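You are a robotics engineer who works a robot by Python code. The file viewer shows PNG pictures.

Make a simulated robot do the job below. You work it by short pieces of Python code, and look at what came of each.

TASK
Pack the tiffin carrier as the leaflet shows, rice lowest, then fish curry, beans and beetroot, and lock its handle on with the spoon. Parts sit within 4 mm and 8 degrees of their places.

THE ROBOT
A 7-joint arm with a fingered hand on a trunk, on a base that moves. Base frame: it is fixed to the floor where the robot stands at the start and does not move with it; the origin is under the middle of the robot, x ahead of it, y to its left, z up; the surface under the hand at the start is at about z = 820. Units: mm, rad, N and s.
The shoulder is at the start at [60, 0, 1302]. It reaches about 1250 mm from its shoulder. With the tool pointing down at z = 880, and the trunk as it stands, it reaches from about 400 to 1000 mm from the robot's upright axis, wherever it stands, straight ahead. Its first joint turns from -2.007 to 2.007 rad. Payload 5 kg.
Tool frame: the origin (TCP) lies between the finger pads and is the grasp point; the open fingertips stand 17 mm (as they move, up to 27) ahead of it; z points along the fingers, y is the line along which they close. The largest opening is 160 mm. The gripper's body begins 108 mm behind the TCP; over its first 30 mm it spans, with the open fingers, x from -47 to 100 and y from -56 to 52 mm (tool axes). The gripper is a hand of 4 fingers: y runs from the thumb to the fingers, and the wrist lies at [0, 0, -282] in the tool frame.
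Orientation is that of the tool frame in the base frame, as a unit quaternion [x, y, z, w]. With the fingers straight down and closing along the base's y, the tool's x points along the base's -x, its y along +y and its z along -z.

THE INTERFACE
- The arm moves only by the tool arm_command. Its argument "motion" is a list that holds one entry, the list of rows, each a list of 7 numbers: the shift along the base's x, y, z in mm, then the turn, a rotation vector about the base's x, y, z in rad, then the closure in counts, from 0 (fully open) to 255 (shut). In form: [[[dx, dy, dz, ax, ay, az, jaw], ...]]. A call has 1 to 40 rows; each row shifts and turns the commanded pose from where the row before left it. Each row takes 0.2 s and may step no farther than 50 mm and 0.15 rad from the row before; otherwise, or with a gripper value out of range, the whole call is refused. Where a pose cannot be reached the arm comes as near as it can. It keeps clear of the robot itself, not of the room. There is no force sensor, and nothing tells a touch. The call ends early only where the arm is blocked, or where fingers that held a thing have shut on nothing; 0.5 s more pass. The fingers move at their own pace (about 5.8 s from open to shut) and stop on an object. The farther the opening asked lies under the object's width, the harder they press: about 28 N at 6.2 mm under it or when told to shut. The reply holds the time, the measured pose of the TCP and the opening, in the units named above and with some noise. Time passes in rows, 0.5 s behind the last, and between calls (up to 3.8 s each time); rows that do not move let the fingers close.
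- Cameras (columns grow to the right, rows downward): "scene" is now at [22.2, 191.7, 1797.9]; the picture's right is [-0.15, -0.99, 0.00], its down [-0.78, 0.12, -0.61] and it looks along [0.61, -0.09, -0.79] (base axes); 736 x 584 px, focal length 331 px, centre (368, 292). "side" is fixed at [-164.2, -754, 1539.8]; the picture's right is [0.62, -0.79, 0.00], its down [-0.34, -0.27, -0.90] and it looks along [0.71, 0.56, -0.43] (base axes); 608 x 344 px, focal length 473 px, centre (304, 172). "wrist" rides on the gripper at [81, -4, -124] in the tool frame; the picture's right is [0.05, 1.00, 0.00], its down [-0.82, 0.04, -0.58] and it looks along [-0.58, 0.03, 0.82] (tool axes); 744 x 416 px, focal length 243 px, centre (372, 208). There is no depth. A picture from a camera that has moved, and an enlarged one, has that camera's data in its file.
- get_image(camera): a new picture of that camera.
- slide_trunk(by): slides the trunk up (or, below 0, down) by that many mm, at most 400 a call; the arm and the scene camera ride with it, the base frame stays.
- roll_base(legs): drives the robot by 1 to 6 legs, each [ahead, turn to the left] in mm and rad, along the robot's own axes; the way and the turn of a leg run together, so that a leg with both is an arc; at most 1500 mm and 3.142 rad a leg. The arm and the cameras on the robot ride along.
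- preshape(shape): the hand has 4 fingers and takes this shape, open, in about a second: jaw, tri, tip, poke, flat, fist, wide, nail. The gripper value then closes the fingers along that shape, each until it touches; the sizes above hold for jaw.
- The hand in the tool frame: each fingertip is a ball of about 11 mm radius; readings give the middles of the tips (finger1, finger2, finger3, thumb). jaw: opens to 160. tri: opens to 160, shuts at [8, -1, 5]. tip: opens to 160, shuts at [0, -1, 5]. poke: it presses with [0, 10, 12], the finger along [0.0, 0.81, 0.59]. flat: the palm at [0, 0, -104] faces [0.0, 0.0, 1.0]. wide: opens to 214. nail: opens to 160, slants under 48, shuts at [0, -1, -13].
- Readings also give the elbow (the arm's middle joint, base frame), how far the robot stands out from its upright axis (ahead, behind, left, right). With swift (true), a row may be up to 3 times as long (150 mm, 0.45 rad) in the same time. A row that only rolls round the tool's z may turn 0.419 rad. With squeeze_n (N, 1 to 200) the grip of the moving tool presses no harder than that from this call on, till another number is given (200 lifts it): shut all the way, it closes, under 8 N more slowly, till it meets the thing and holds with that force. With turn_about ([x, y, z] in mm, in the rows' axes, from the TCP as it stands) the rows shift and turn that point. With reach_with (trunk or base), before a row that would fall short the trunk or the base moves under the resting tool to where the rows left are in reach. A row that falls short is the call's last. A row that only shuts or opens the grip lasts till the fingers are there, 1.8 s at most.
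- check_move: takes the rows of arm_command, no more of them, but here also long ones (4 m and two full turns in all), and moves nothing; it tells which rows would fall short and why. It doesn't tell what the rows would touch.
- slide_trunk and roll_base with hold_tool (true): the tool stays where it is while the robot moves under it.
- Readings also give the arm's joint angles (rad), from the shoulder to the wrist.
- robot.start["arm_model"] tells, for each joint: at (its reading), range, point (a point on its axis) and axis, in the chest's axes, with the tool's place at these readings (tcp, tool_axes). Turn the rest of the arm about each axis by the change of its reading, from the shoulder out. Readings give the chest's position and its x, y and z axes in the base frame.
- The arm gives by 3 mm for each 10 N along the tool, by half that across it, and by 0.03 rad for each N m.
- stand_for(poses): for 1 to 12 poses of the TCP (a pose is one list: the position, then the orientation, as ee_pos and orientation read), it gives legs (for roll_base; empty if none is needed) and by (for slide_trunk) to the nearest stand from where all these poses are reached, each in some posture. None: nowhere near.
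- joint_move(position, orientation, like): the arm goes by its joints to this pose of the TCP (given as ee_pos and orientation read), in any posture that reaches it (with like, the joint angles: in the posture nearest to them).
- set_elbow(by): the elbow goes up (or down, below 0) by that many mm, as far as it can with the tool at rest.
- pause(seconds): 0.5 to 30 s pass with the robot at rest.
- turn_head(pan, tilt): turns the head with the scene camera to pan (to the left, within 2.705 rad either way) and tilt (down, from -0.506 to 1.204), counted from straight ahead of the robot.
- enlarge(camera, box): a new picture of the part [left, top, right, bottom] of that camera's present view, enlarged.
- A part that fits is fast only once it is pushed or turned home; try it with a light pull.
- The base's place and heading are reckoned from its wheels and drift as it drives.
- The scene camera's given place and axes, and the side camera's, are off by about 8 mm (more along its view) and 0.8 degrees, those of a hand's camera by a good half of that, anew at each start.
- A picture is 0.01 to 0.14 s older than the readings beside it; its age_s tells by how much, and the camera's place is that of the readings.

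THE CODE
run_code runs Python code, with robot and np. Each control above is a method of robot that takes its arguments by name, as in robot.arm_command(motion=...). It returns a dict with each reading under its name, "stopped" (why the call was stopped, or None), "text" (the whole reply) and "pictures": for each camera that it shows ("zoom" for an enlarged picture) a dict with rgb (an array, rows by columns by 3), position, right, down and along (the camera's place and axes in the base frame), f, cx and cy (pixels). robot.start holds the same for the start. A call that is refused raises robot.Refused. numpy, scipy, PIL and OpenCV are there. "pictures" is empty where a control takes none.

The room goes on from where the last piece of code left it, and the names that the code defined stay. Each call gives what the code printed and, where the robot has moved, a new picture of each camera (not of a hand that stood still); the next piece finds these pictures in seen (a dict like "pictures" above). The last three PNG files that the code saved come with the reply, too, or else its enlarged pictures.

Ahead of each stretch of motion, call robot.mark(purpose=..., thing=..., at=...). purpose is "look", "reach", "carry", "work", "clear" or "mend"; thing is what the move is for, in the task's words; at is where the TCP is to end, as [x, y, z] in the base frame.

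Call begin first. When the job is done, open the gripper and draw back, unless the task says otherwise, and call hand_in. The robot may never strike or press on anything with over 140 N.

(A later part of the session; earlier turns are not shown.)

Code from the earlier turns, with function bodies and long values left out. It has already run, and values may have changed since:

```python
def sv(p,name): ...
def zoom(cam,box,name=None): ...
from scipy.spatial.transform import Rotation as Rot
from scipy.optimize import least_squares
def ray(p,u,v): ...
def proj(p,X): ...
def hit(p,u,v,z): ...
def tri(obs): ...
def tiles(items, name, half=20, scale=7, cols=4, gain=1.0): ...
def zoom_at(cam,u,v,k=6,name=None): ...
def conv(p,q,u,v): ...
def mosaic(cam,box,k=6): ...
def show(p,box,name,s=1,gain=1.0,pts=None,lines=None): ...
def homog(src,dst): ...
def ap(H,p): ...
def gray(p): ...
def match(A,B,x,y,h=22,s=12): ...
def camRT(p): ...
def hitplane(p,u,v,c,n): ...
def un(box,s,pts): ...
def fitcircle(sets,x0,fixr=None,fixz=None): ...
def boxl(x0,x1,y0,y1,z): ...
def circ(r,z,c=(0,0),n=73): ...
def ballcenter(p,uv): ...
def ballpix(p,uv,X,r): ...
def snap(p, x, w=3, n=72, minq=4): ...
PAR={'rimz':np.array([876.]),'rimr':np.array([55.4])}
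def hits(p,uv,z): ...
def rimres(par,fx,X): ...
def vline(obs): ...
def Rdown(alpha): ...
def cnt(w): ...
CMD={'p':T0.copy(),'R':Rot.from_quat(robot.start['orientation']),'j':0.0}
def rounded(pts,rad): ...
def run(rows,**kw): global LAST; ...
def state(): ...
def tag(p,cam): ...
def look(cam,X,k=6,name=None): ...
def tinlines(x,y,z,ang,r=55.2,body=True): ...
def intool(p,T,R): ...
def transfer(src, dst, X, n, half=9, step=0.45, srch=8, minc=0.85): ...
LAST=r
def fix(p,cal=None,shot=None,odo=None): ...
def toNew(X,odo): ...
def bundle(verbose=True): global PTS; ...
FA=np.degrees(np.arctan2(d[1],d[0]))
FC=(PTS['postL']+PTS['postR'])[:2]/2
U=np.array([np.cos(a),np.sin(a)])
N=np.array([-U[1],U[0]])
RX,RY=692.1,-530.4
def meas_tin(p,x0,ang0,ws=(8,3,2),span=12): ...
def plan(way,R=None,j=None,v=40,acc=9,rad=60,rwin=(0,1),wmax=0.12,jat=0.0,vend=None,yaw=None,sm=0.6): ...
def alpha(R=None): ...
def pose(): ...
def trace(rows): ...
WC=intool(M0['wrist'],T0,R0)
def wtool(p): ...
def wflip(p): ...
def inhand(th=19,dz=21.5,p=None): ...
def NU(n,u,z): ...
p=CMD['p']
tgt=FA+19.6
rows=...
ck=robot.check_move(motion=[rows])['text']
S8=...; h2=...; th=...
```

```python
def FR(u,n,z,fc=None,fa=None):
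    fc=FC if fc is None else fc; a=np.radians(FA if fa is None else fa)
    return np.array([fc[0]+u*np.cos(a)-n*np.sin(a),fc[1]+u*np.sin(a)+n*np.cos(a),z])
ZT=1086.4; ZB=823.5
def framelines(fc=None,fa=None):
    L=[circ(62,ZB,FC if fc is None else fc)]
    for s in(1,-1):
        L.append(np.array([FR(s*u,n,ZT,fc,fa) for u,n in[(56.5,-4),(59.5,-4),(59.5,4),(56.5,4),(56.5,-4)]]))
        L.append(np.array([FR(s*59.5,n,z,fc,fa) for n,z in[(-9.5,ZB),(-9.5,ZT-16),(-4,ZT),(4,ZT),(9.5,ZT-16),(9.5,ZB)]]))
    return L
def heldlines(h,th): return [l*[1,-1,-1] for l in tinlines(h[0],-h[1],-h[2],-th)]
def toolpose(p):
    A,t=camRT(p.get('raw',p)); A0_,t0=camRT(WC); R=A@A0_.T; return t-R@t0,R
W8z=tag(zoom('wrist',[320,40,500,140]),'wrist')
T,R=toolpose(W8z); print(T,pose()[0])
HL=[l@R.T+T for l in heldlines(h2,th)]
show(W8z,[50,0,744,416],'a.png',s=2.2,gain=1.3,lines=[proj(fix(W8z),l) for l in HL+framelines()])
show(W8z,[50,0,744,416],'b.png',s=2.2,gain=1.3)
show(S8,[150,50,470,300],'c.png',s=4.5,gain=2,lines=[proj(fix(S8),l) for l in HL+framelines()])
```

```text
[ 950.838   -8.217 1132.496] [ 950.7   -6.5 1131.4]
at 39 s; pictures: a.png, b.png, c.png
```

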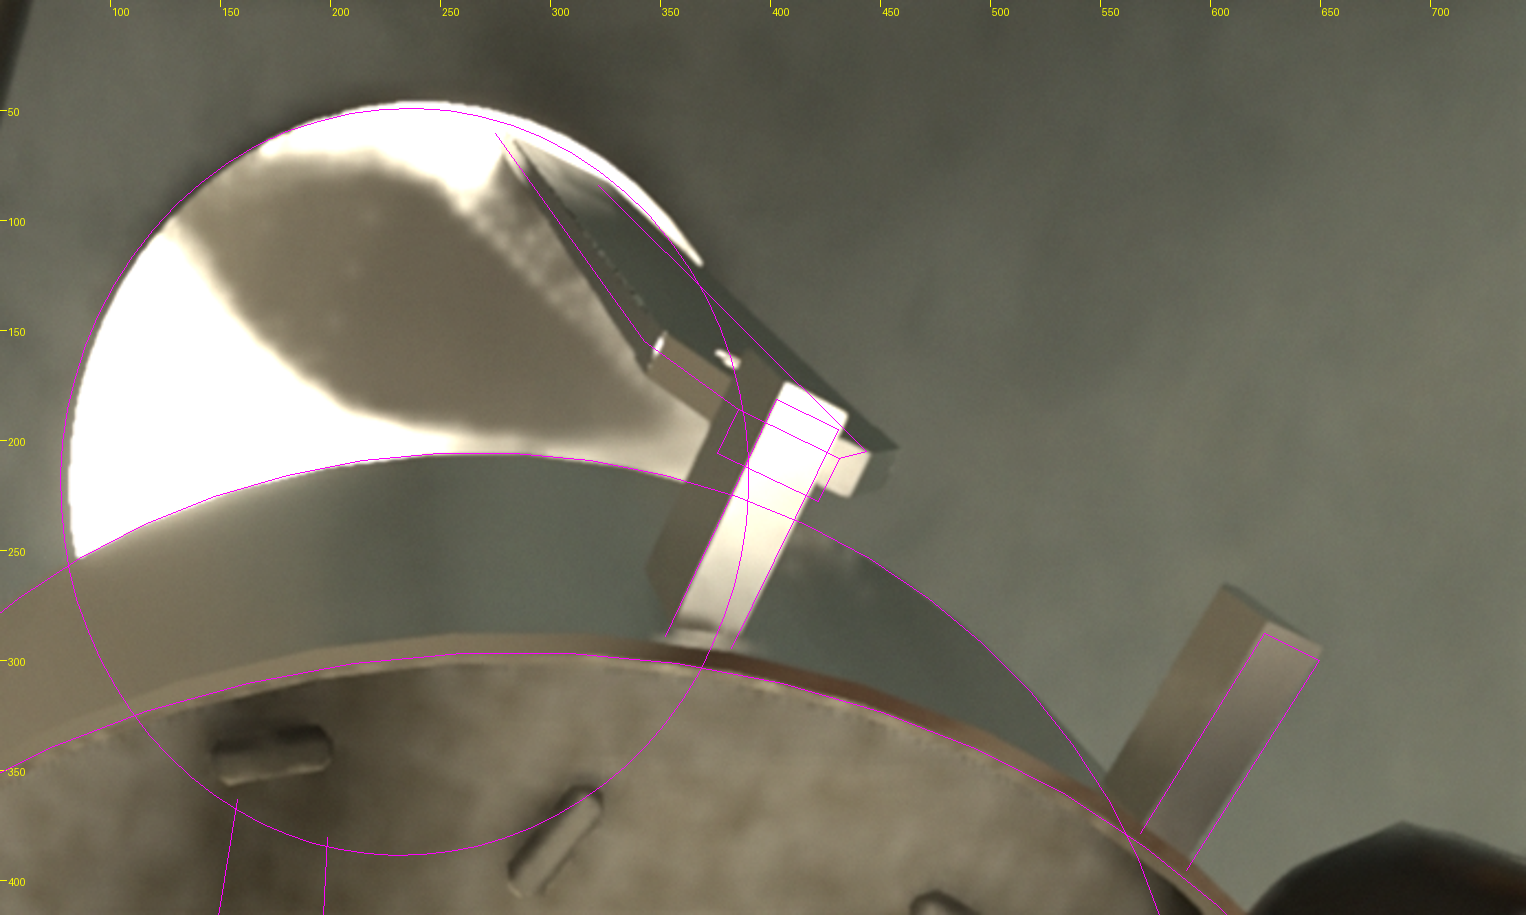

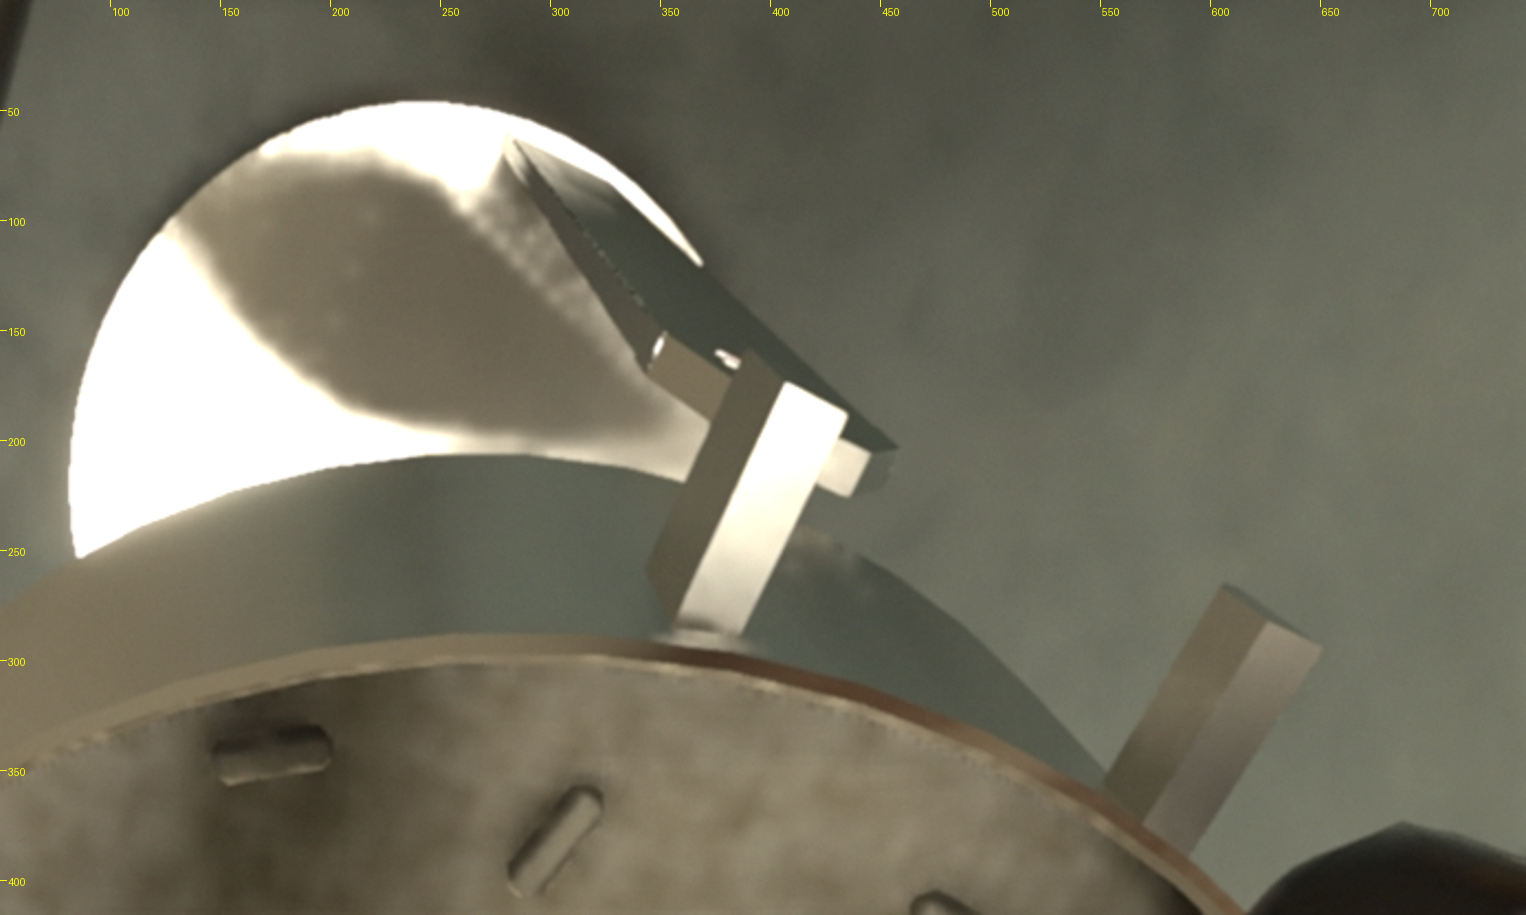

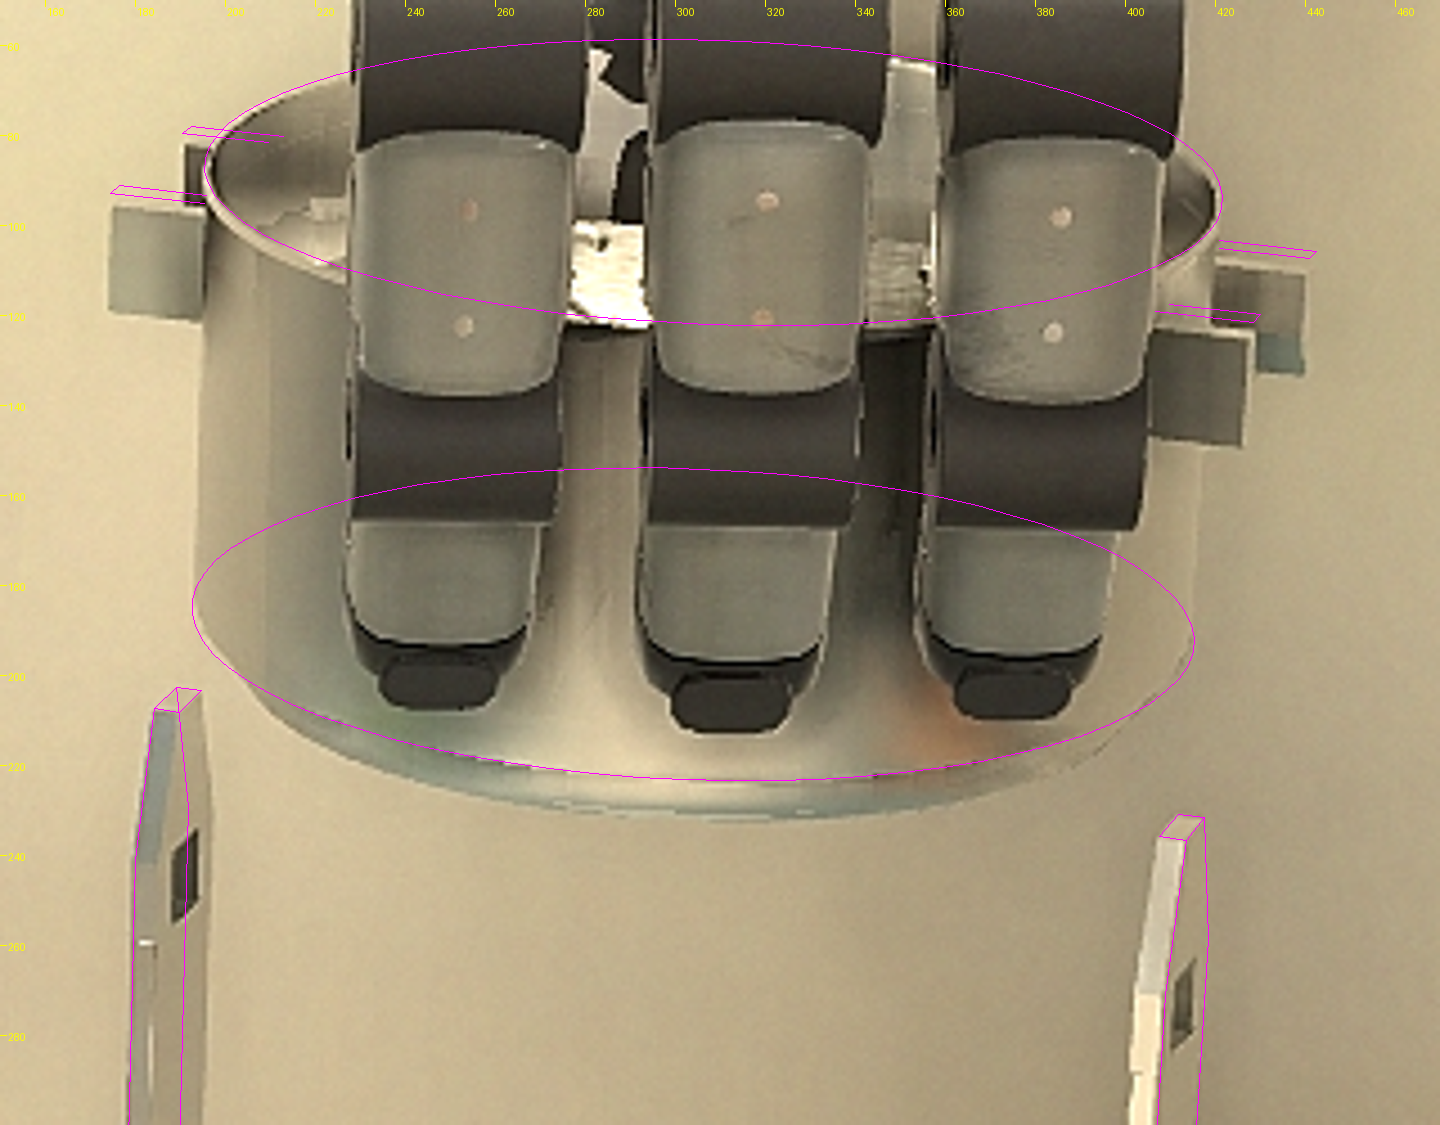

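```python
def nudge(p,d):
    q=dict(p); G=Rot.from_rotvec(np.array(d[3:])/1000).as_matrix()
    q.update(position=p['position']+d[:3],right=G@p['right'],down=G@p['down'],along=G@p['along']); return q
def RF(): return Rot.from_rotvec([0,0,np.radians(FA)]).as_matrix()
def solve(objobs,fixobs,z0,tiltsig=10):
    # obj pose in the frame's axes (u,n,z, mrad); wrist camera pose is refined on the fixed points
    fx={id(o[0]):fix(o[0]) for o in objobs+fixobs}
    def res(x):
        cams={k_:(nudge(f,x[6:12]) if f['cam']=='wrist' else nudge(f,x[12:18]) if f['cam']=='scene' else f) for k_,f in fx.items()}
        Ro=RF()@Rot.from_rotvec(x[3:6]/1000).as_matrix(); t=FR(*x[:3]); r=[]
        for p,uv,X,s in objobs: r.append((proj(cams[id(p)],Ro@np.array(X,float)+t)[0]-uv)/s)
        for p,uv,X,s in fixobs: r.append((proj(cams[id(p)],X)[0]-uv)/s)
        r+=[x[6:9]/1.2,x[9:12]/4,x[12:15]/1.2,x[15:18]/1.5,x[3:5]/tiltsig]
        return np.concatenate(r)
    s=least_squares(res,np.r_[0,0,z0,np.zeros(15)]); sd=np.sqrt(np.diag(np.linalg.inv(s.jac.T@s.jac)))
    print('u,n,z,rot',s.x[:6].round(2),'+-',sd[:6].round(1),'cam',s.x[6:12].round(1)); print('res',s.fun[:-14].round(1)); return s.x
w_=lambda u,v:un([50,0],2.2,(u,v)); s_=lambda u,v:un([150,50],4.5,(u,v))
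fo=[(W8z,w_(871,453),FR(59.5,-4,ZT),1.5),(W8z,w_(849,498),FR(56.5,-4,ZT),1.5),(W8z,w_(668,333),FR(59.5,9.5,ZT-16),2),(W8z,w_(648,372),FR(56.5,9.5,ZT-16),2),(W8z,w_(899,447),FR(59.5,-9.5,ZT-16),2),(W8z,w_(514,139),FR(59.5,9.5,ZB),1.5),(W8z,w_(611,183),FR(59.5,-9.5,ZB),1.5)]
oo=[(W8z,w_(785,381),(64,14.3,-5),2),(W8z,w_(849,412),(64,11.2,-5),2),(W8z,w_(1268,621),(64,-11.2,-5),2),(W8z,w_(1324,649),(64,-14.3,-5),2),
(S8,s_(110,207),(-64,-14.3,-5),.6),(S8,s_(107,311),(-64,-14.3,-18),.6),(S8,s_(1248,337),(64,-14.3,-5),.6),(S8,s_(1244,447),(64,-14.3,-18),.6),(S8,s_(1307,268),(64,14.3,-5),.6),(S8,s_(1304,375),(64,14.3,-18),.6)]
x=solve(oo,fo,1152)
```

```text
u,n,z,rot [   0.79    1.42 1151.75   -1.56    2.47    1.87] +- [0.1 0.4 0.2 7.  2.5 5. ] cam [ 0.4  1.7 -0.8 -0.  -3.6  0.5]
res [ 0.1  0.3 -0.4  0.1  0.2 -0.1  0.1 -0.3 -0.3 -1.9 -0.3  2.1  0.  -1.
 -1.4  1.8  1.9 -2.1  0.1  1.2 -0.4 -0.2 -0.4 -0.7  0.8  0.6  1.1  1.2
 -1.  -0.2 -1.  -1.5  0.9  1. ]
at 39 s; pictures: none, as the robot has not moved
```

```python
def dUN(u,n,z=0): return np.r_[U*u+N*n,z]
p=CMD['p']+dUN(-0.7,-1.4)
robot.mark(purpose='carry',thing='rice tin',at=[float(p[0]),float(p[1]),857.0])
run(plan([[p[0],p[1],1126],[p[0],p[1],1050]],v=9,acc=3,rad=2))
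W9,h,th=inhand()
S9=look('side',[*FC,1080]); W9z=tag(zoom('wrist',[320,40,500,140]),'wrist')
```

```text
t 41.6 pos [948.7, -6.0, 1050.0] err [0.6 0.4 0. ] rot err mrad [ 0.9  1.8 -0.8] w 94.9
 tips [[30.4, 54.8, 5.4], [0.0, 62.6, 6.2], [-30.2, 53.8, 5.3], [-0.1, -64.3, 4.2]] q [-0.113, 0.946, -0.571, 1.395, 0.562, 0.965, 2.086] elbow [573.2, 129.9, 1564.8] chest [98.6, 11.2, 1303.2]
tin in tool [ -1.091   1.067 -19.98 ] theta 19.2 fit 0.13
at 42 s; pictures: scene, wrist, side, 222_zoom.png, 224_zoom.png, 225_zoom.png
```

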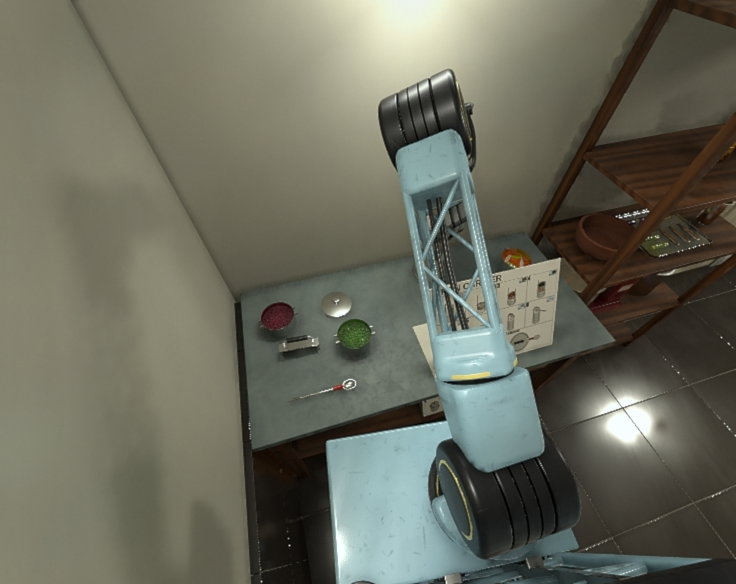

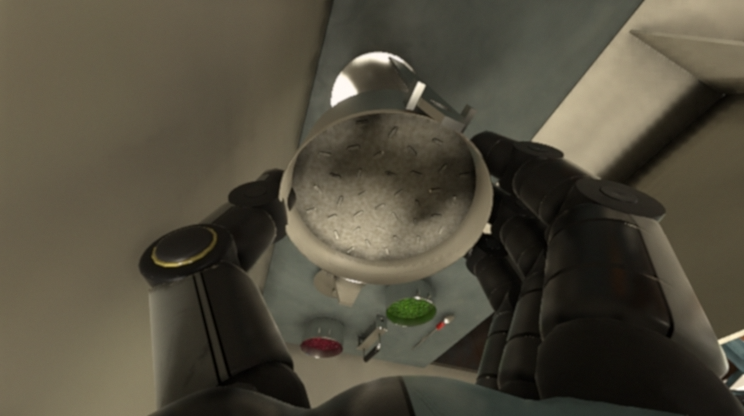

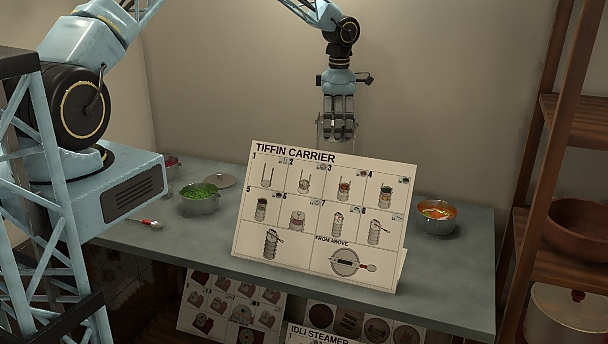

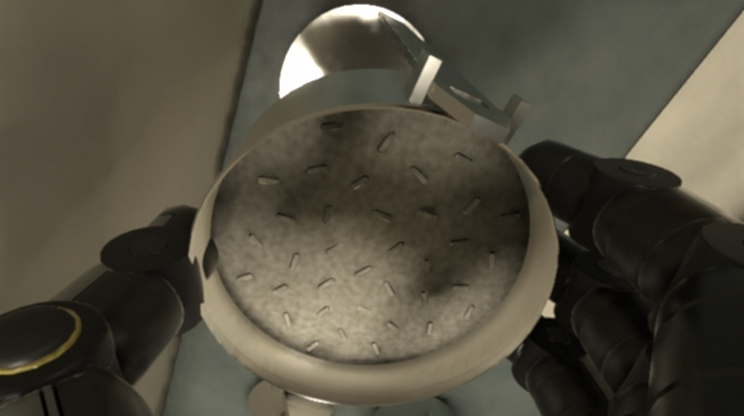

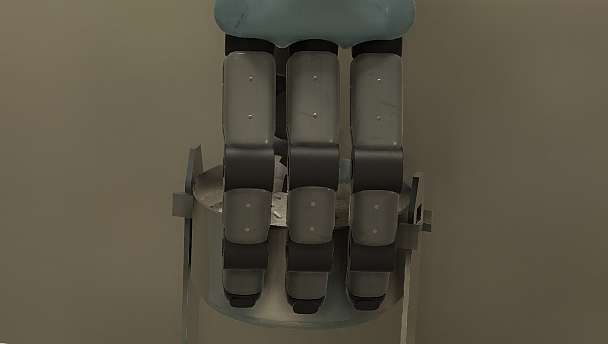

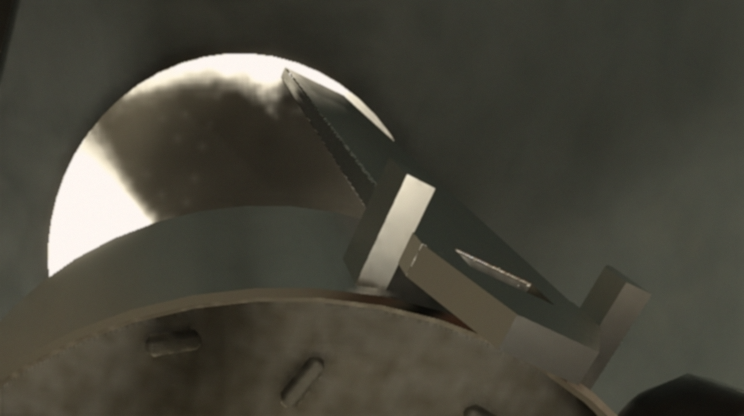

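```python
p=CMD['p']
run(plan([[p[0],p[1],945]],v=13,acc=5))
S9=look('side',[*FC,1075]); 
show(S9,[150,20,490,344],'a.png',s=3.5,gain=2,lines=[proj(fix(S9),l) for l in framelines()])
```

```text
t 44.3 pos [947.2, -6.7, 945.2] err [-0.9 -0.3  0.2] rot err mrad [-0.9 -1.8 -0.8] w 95.0
 tips [[30.4, 54.8, 5.4], [0.0, 62.6, 6.2], [-30.2, 53.8, 5.3], [-0.1, -64.3, 4.2]] q [-0.08, 1.072, -0.51, 1.389, 0.616, 0.836, 2.053] elbow [599.7, 124.8, 1506.9] chest [98.4, 11.2, 1303.2]
at 44 s; pictures: scene, wrist, side, a.png
```

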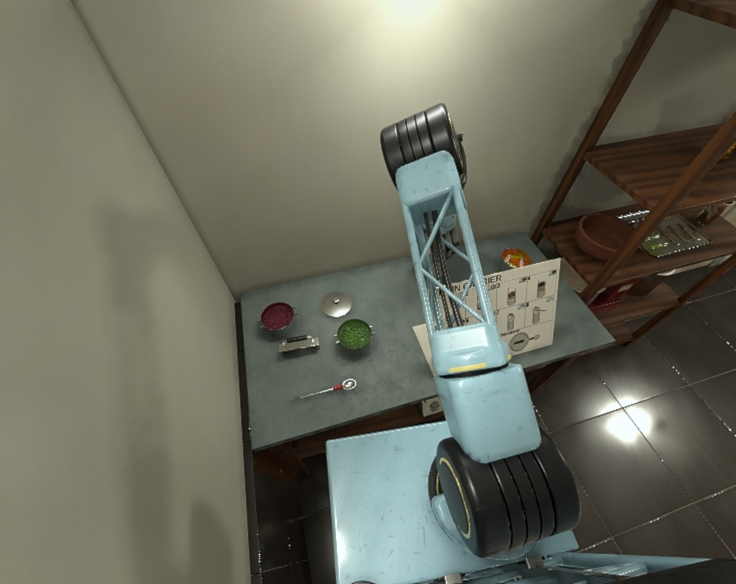

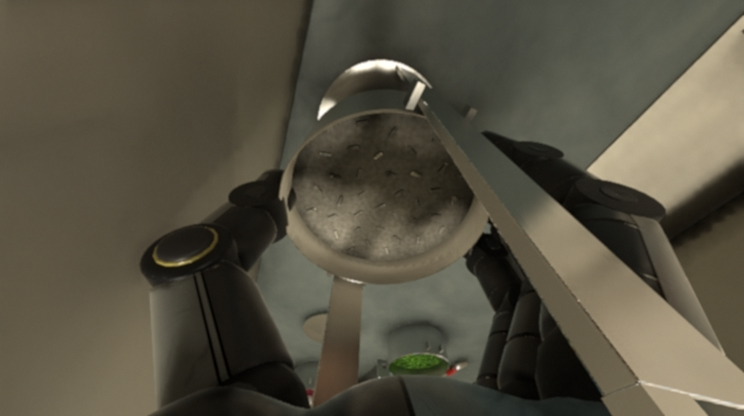

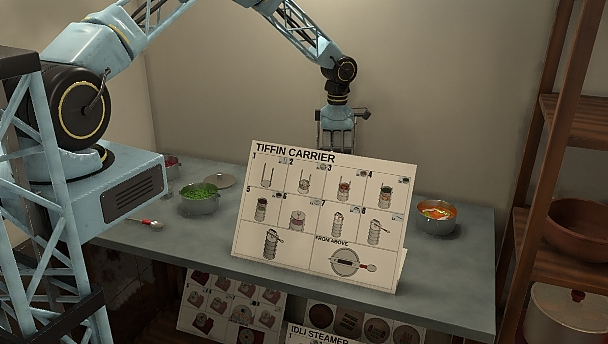

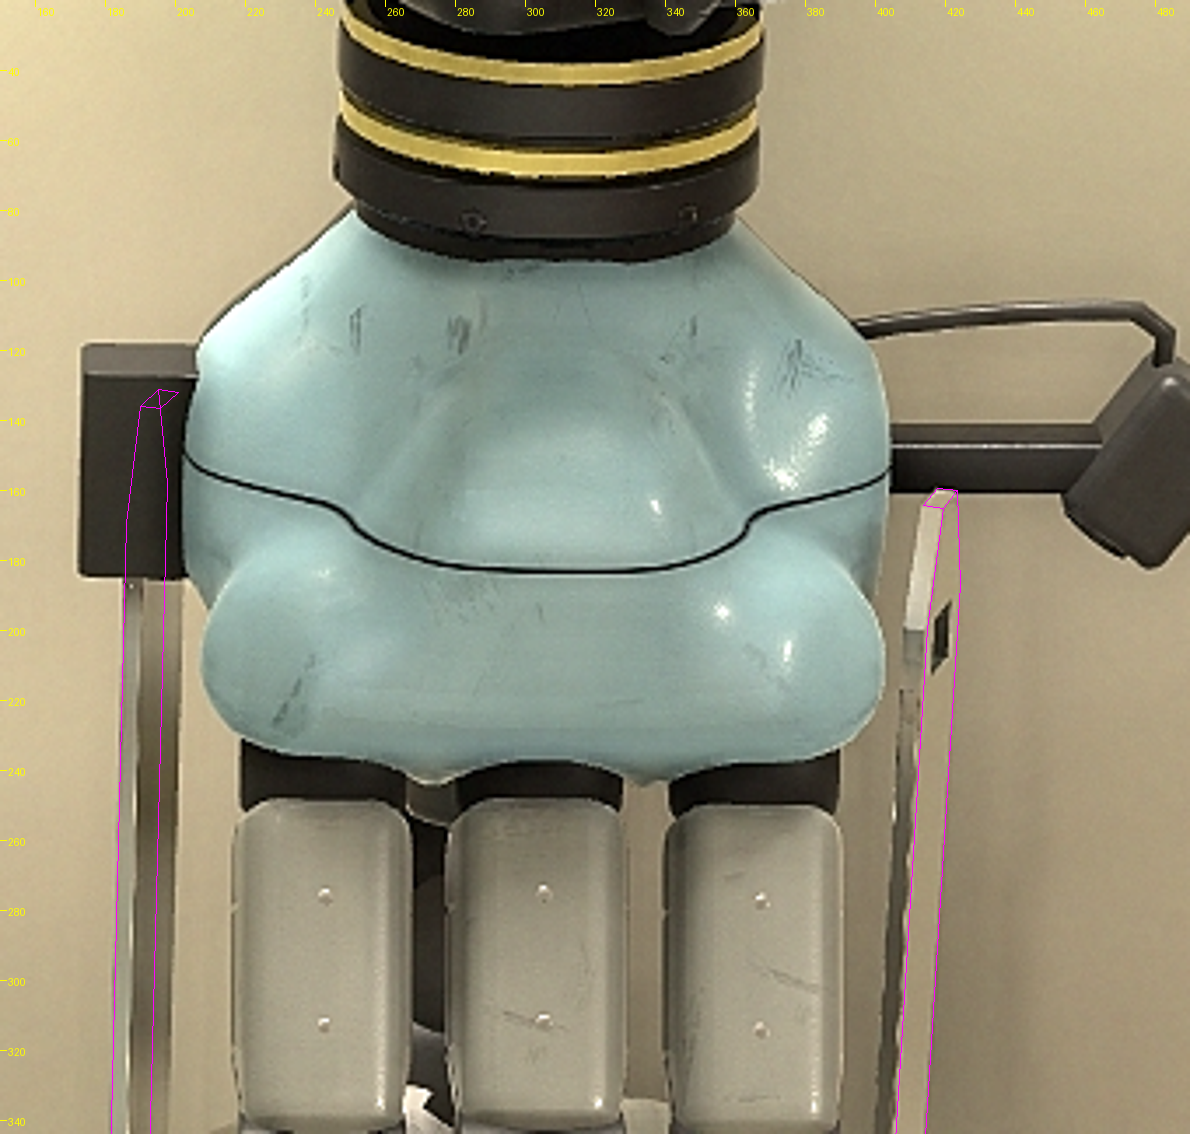

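```python
p=CMD['p']
run(plan([[p[0],p[1],856.5]],v=13,acc=5,vend=2.5))
W9,h,th=inhand()
S9=look('side',[*FC,1085]); 
show(S9,[150,20,490,344],'a.png',s=3.5,gain=2,lines=[proj(fix(S9),l) for l in framelines()])
W9z=tag(zoom('wrist',[320,40,500,140]),'wrist'); show(W9z,[50,0,744,416],'b.png',s=2,gain=1.5,lines=[proj(fix(W9z),l) for l in framelines()[:1]])
```

```text
t 46.6 pos [947.7, -7.2, 857.7] err [-0.4 -0.8  1.2] rot err mrad [-2.7 -0.9 -0.8] w 95.0
 tips [[30.4, 54.8, 5.4], [0.0, 62.6, 6.2], [-30.2, 53.8, 5.3], [-0.1, -64.3, 4.2]] q [-0.051, 1.196, -0.466, 1.339, 0.651, 0.757, 2.037] elbow [626.8, 116.7, 1452.4] chest [98.3, 11.1, 1303.3]
tin in tool [  0.317   0.308 -21.351] theta 19.9 fit 0.1
at 47 s; pictures: scene, wrist, side, a.png, b.png
```

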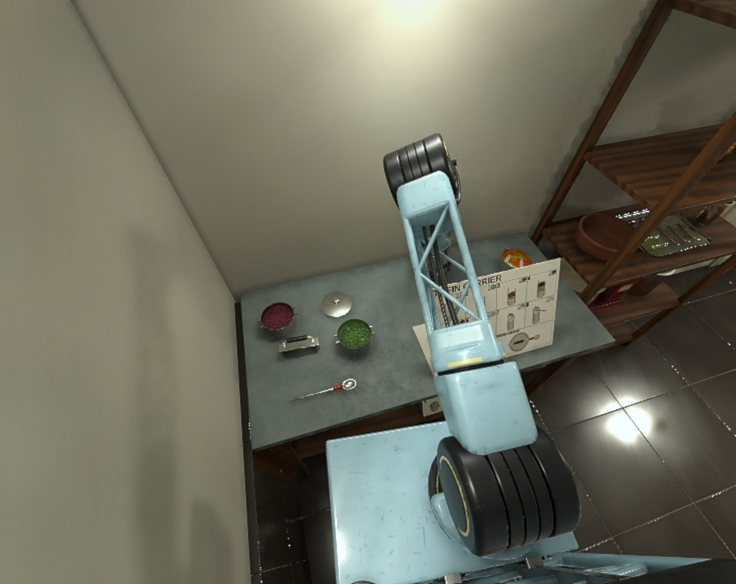

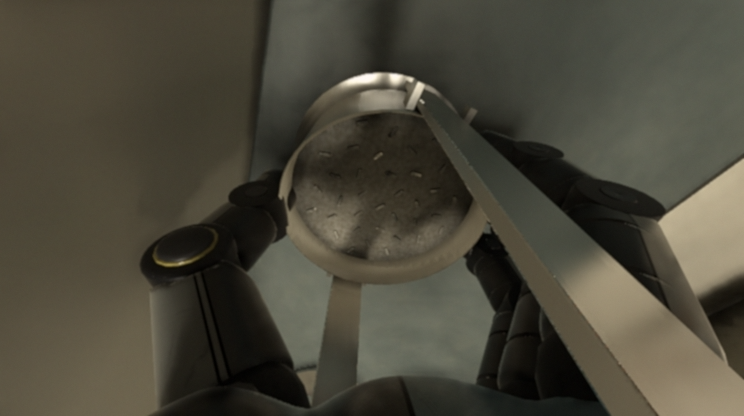

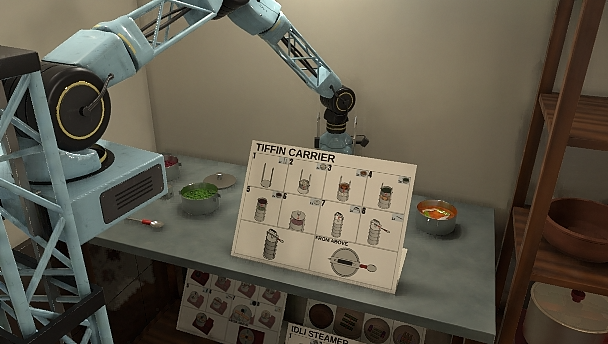

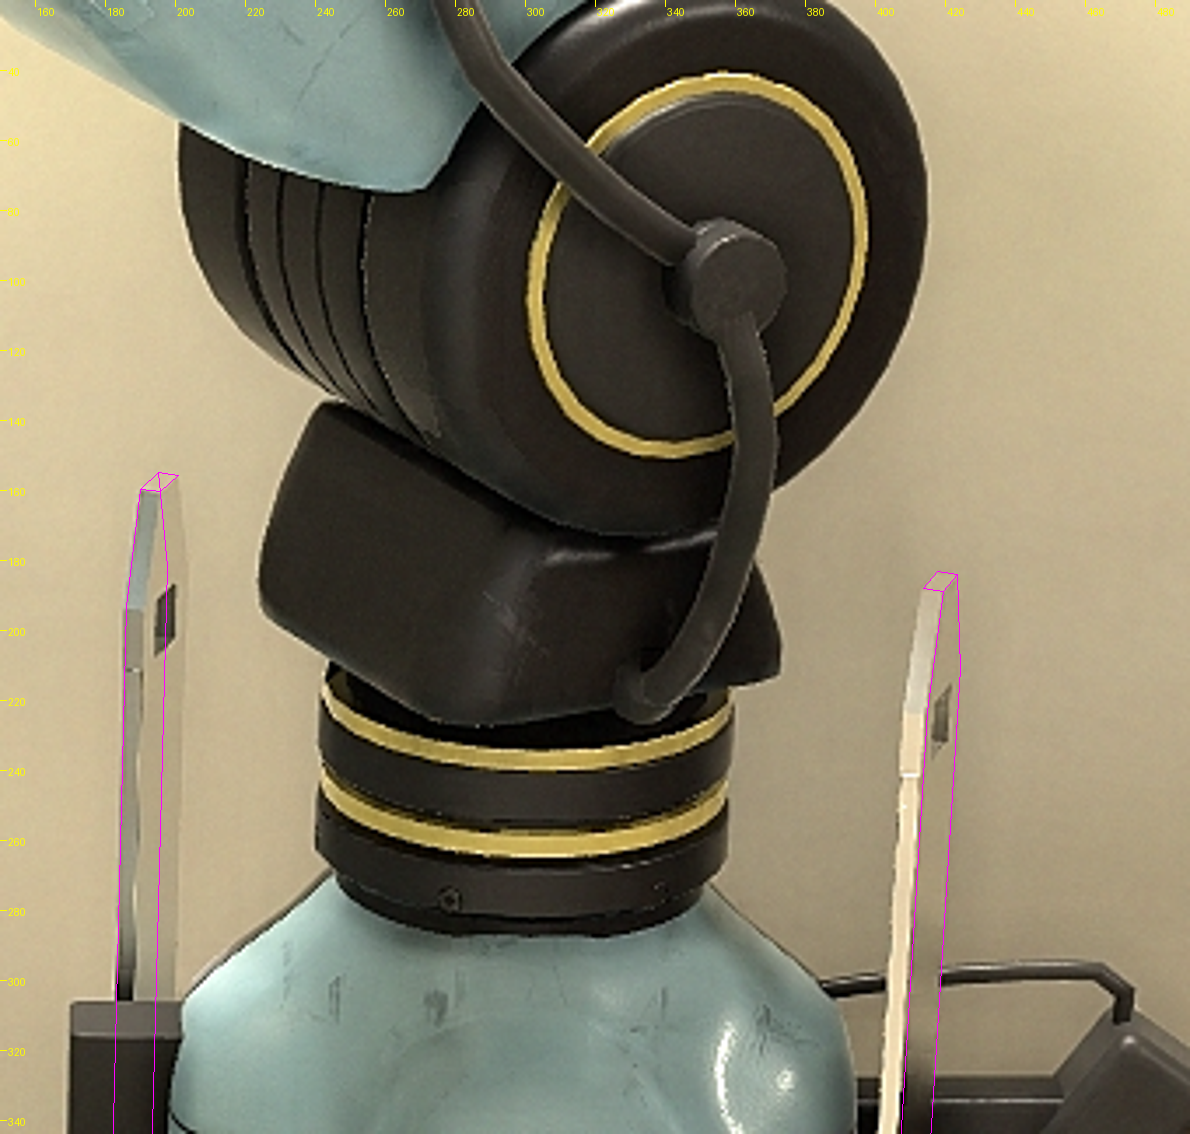

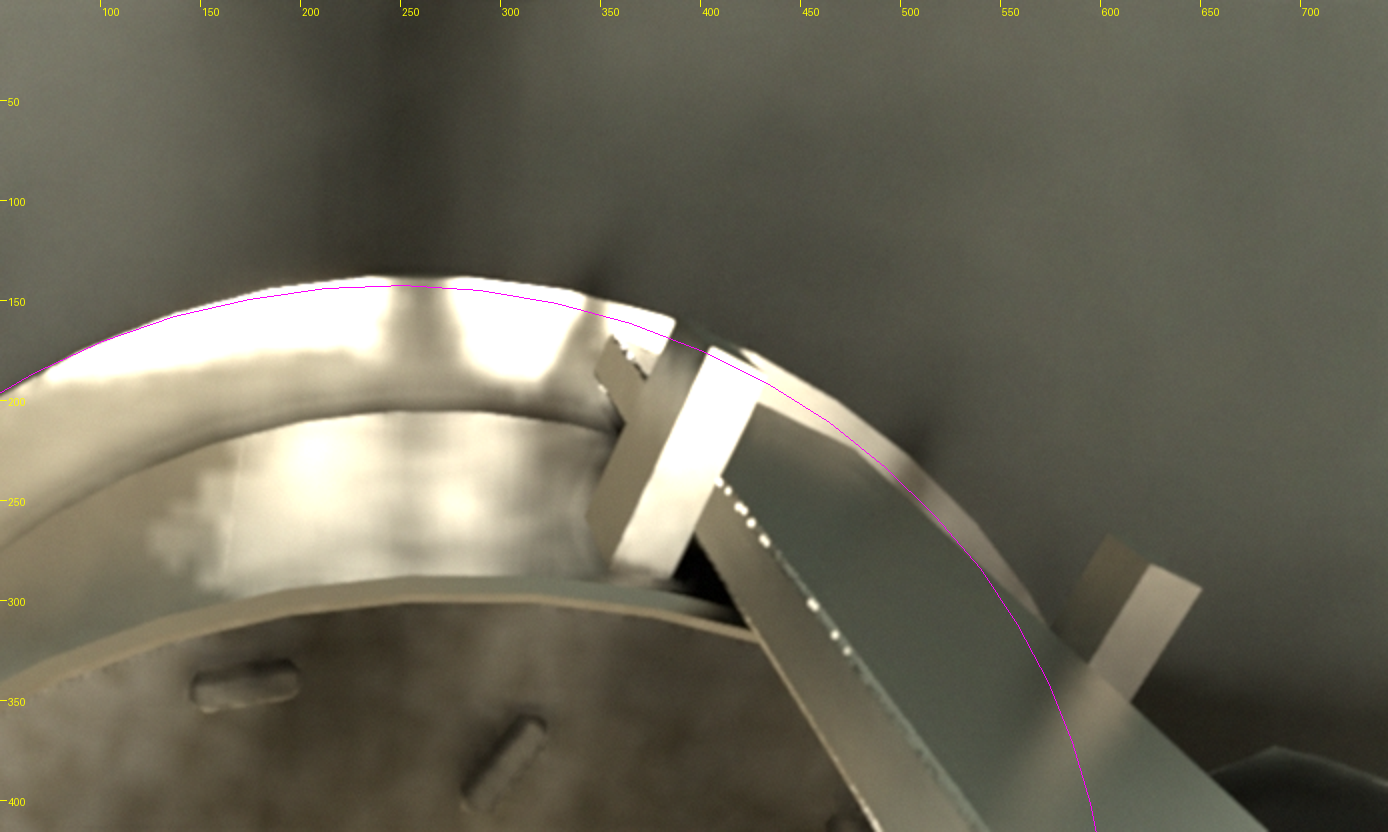

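```python
P_RICE=CMD['p'].copy(); A_RICE=alpha(); p=CMD['p']
robot.mark(purpose='clear',thing='rice tin',at=[float(p[0]),float(p[1]),1120.0])
run([[0,0,0,0,0,0,cnt(118)]]+plan([[p[0],p[1],1120]],v=26,acc=6,vend=12,j=cnt(118)))
W10=tag(zoom('wrist',[300,20,480,120]),'wrist')
print(meas_tin(W10,[*FC,878.3],FA))
show(W10,[50,0,744,416],'a.png',s=2,gain=1.2,lines=[proj(fix(W10),l) for l in framelines()])
cx_,cy_=PAR['curry']
rows=plan([[p[0],p[1],1135],[cx_,cy_,1135],[cx_,cy_,908]],R=Rdown(34.3),j=cnt(128),rad=[15,110],rwin=(0.12,0.85),wmax=0.14,jat=0.3); trace(rows)
print(robot.check_move(motion=[rows])['text'])
```

```text
t 51.1 pos [947.7, -6.4, 1120.2] err [-0.4  0.   0.2] rot err mrad [-1.8 -3.6 -0.8] w 118.6
 tips [[29.5, 68.4, 6.4], [-0.2, 70.8, 6.7], [-29.7, 69.5, 6.5], [-0.4, -72.3, 4.2]] q [-0.127, 0.866, -0.595, 1.381, 0.517, 1.045, 2.114] elbow [547.1, 126.3, 1597.9] chest [98.3, 11.2, 1303.2]
(array([948.042,  -7.721, 878.77 ]), np.float64(-72.15965595948113), np.float64(0.08))
N 898 U 303 z 1124 a -52 j 67 | N 897 U 308 z 1133 a -52 j 67 | N 893 U 323 z 1135 a -52 j 67 | N 888 U 345 z 1135 a -52 j 67 | N 881 U 371 z 1135 a -51 j 67 | N 875 U 397 z 1135 a -47 j 67 | N 869 U 422 z 1135 a -42 j 67 | N 862 U 448 z 1135 a -36 j 67 | N 856 U 474 z 1135 a -29 j 51 | N 849 U 500 z 1135 a -22 j 51 | N 843 U 526 z 1135 a -14 j 51 | N 836 U 551 z 1133 a -7 j 51 | N 830 U 576 z 1125 a 1 j 51 | N 825 U 598 z 1112 a 8 j 51 | N 820 U 615 z 1091 a 15 j 51 | N 818 U 625 z 1067 a 22 j 51 | N 817 U 629 z 1041 a 27 j 51 | N 817 U 629 z 1014 a 31 j 51 | N 817 U 629 z 987 a 34 j 51 | N 817 U 629 z 961 a 34 j 51 | N 817 U 629 z 939 a 34 j 51 | N 817 U 629 z 922 a 34 j 51 | N 817 U 629 z 912 a 34 j 51 | N 817 U 629 z 908 a 34 j 51 | 
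every row is in reach
fingertips at the last pose, as now bent (base frame): [[1036.0, -382.0, 901.0], [1012.0, -400.0, 902.0], [986.0, -416.0, 901.0], [932.0, -283.0, 904.0]]
at 51 s; pictures: scene, wrist, side, a.png
```

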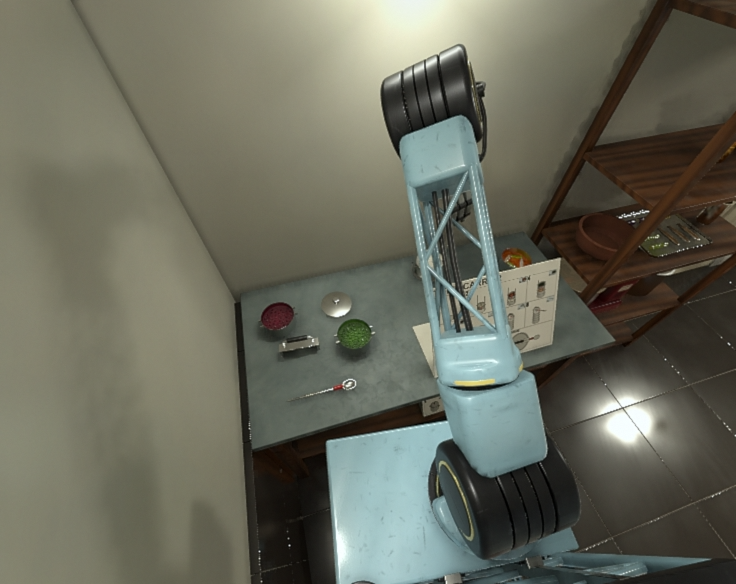

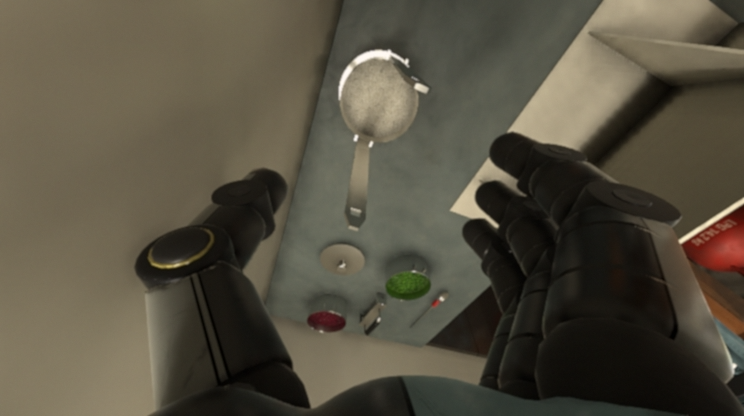

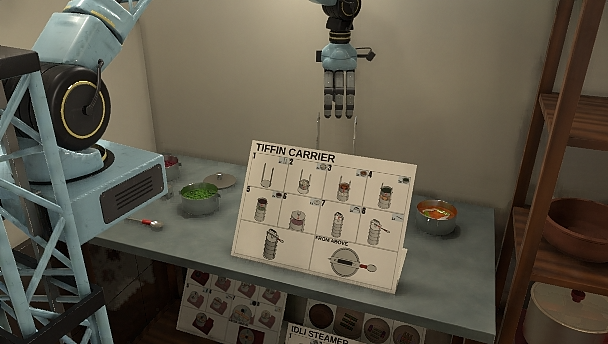

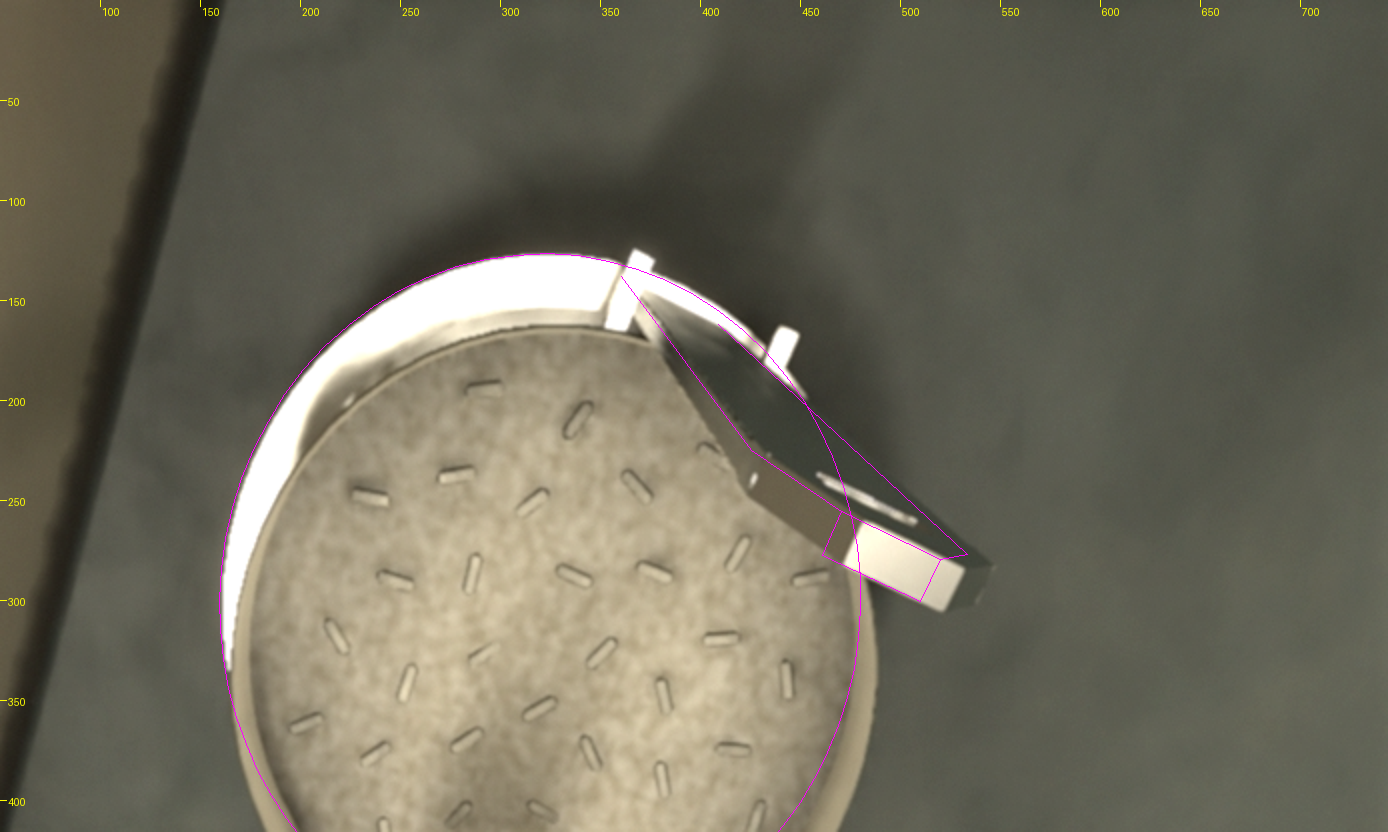

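```python
W10b=tag(zoom_at('wrist',357,205),'wrist'); W10c=tag(mosaic('wrist',[300,235,460,345]),'wrist'); S10=look('side',[*FC,1100])
T10,R10=pose(); ft10=np.array(LAST['fingertips'])@R10.T+T10
robot.mark(purpose='reach',thing='fish curry tin',at=[float(cx_),float(cy_),854.0])
p=CMD['p']
rows=plan([[cx_,cy_,1135],[cx_,cy_,908]],R=Rdown(34.3),j=cnt(128),rad=[110],rwin=(0.12,0.85),wmax=0.14,jat=0.3)
run(rows)
W11=tag(zoom('wrist',[220,60,550,245]),'wrist'); c,a,e=meas_tin(W11,[cx_,cy_,875],15); print(c,a,e)
show(W11,[150,0,600,416],'a.png',s=2,gain=1.3,lines=[proj(fix(W11),l) for l in tinlines(*c,a,body=False)])
show(W10b,[200,0,550,416],'b.png',s=3,gain=1.5,lines=[proj(fix(W10b),l) for l in framelines()])
```

```text
t 56.2 pos [972.8, -341.4, 908.6] err [0.1 0.7 0.6] rot err mrad [ 7.1  4.3 -1.9] w 125.6
 tips [[30.4, 74.6, 6.9], [0.9, 73.9, 5.6], [-29.9, 73.8, 6.5], [-0.3, -76.1, 4.0]] q [0.51, 1.274, -0.246, 0.906, 0.286, 0.995, 0.422] elbow [617.7, -138.7, 1411.7] chest [98.6, 9.1, 1302.7]
[ 973.481 -343.801  874.583] 15.400000000000011 0.08
at 56 s; pictures: scene, wrist, side, a.png, b.png
```

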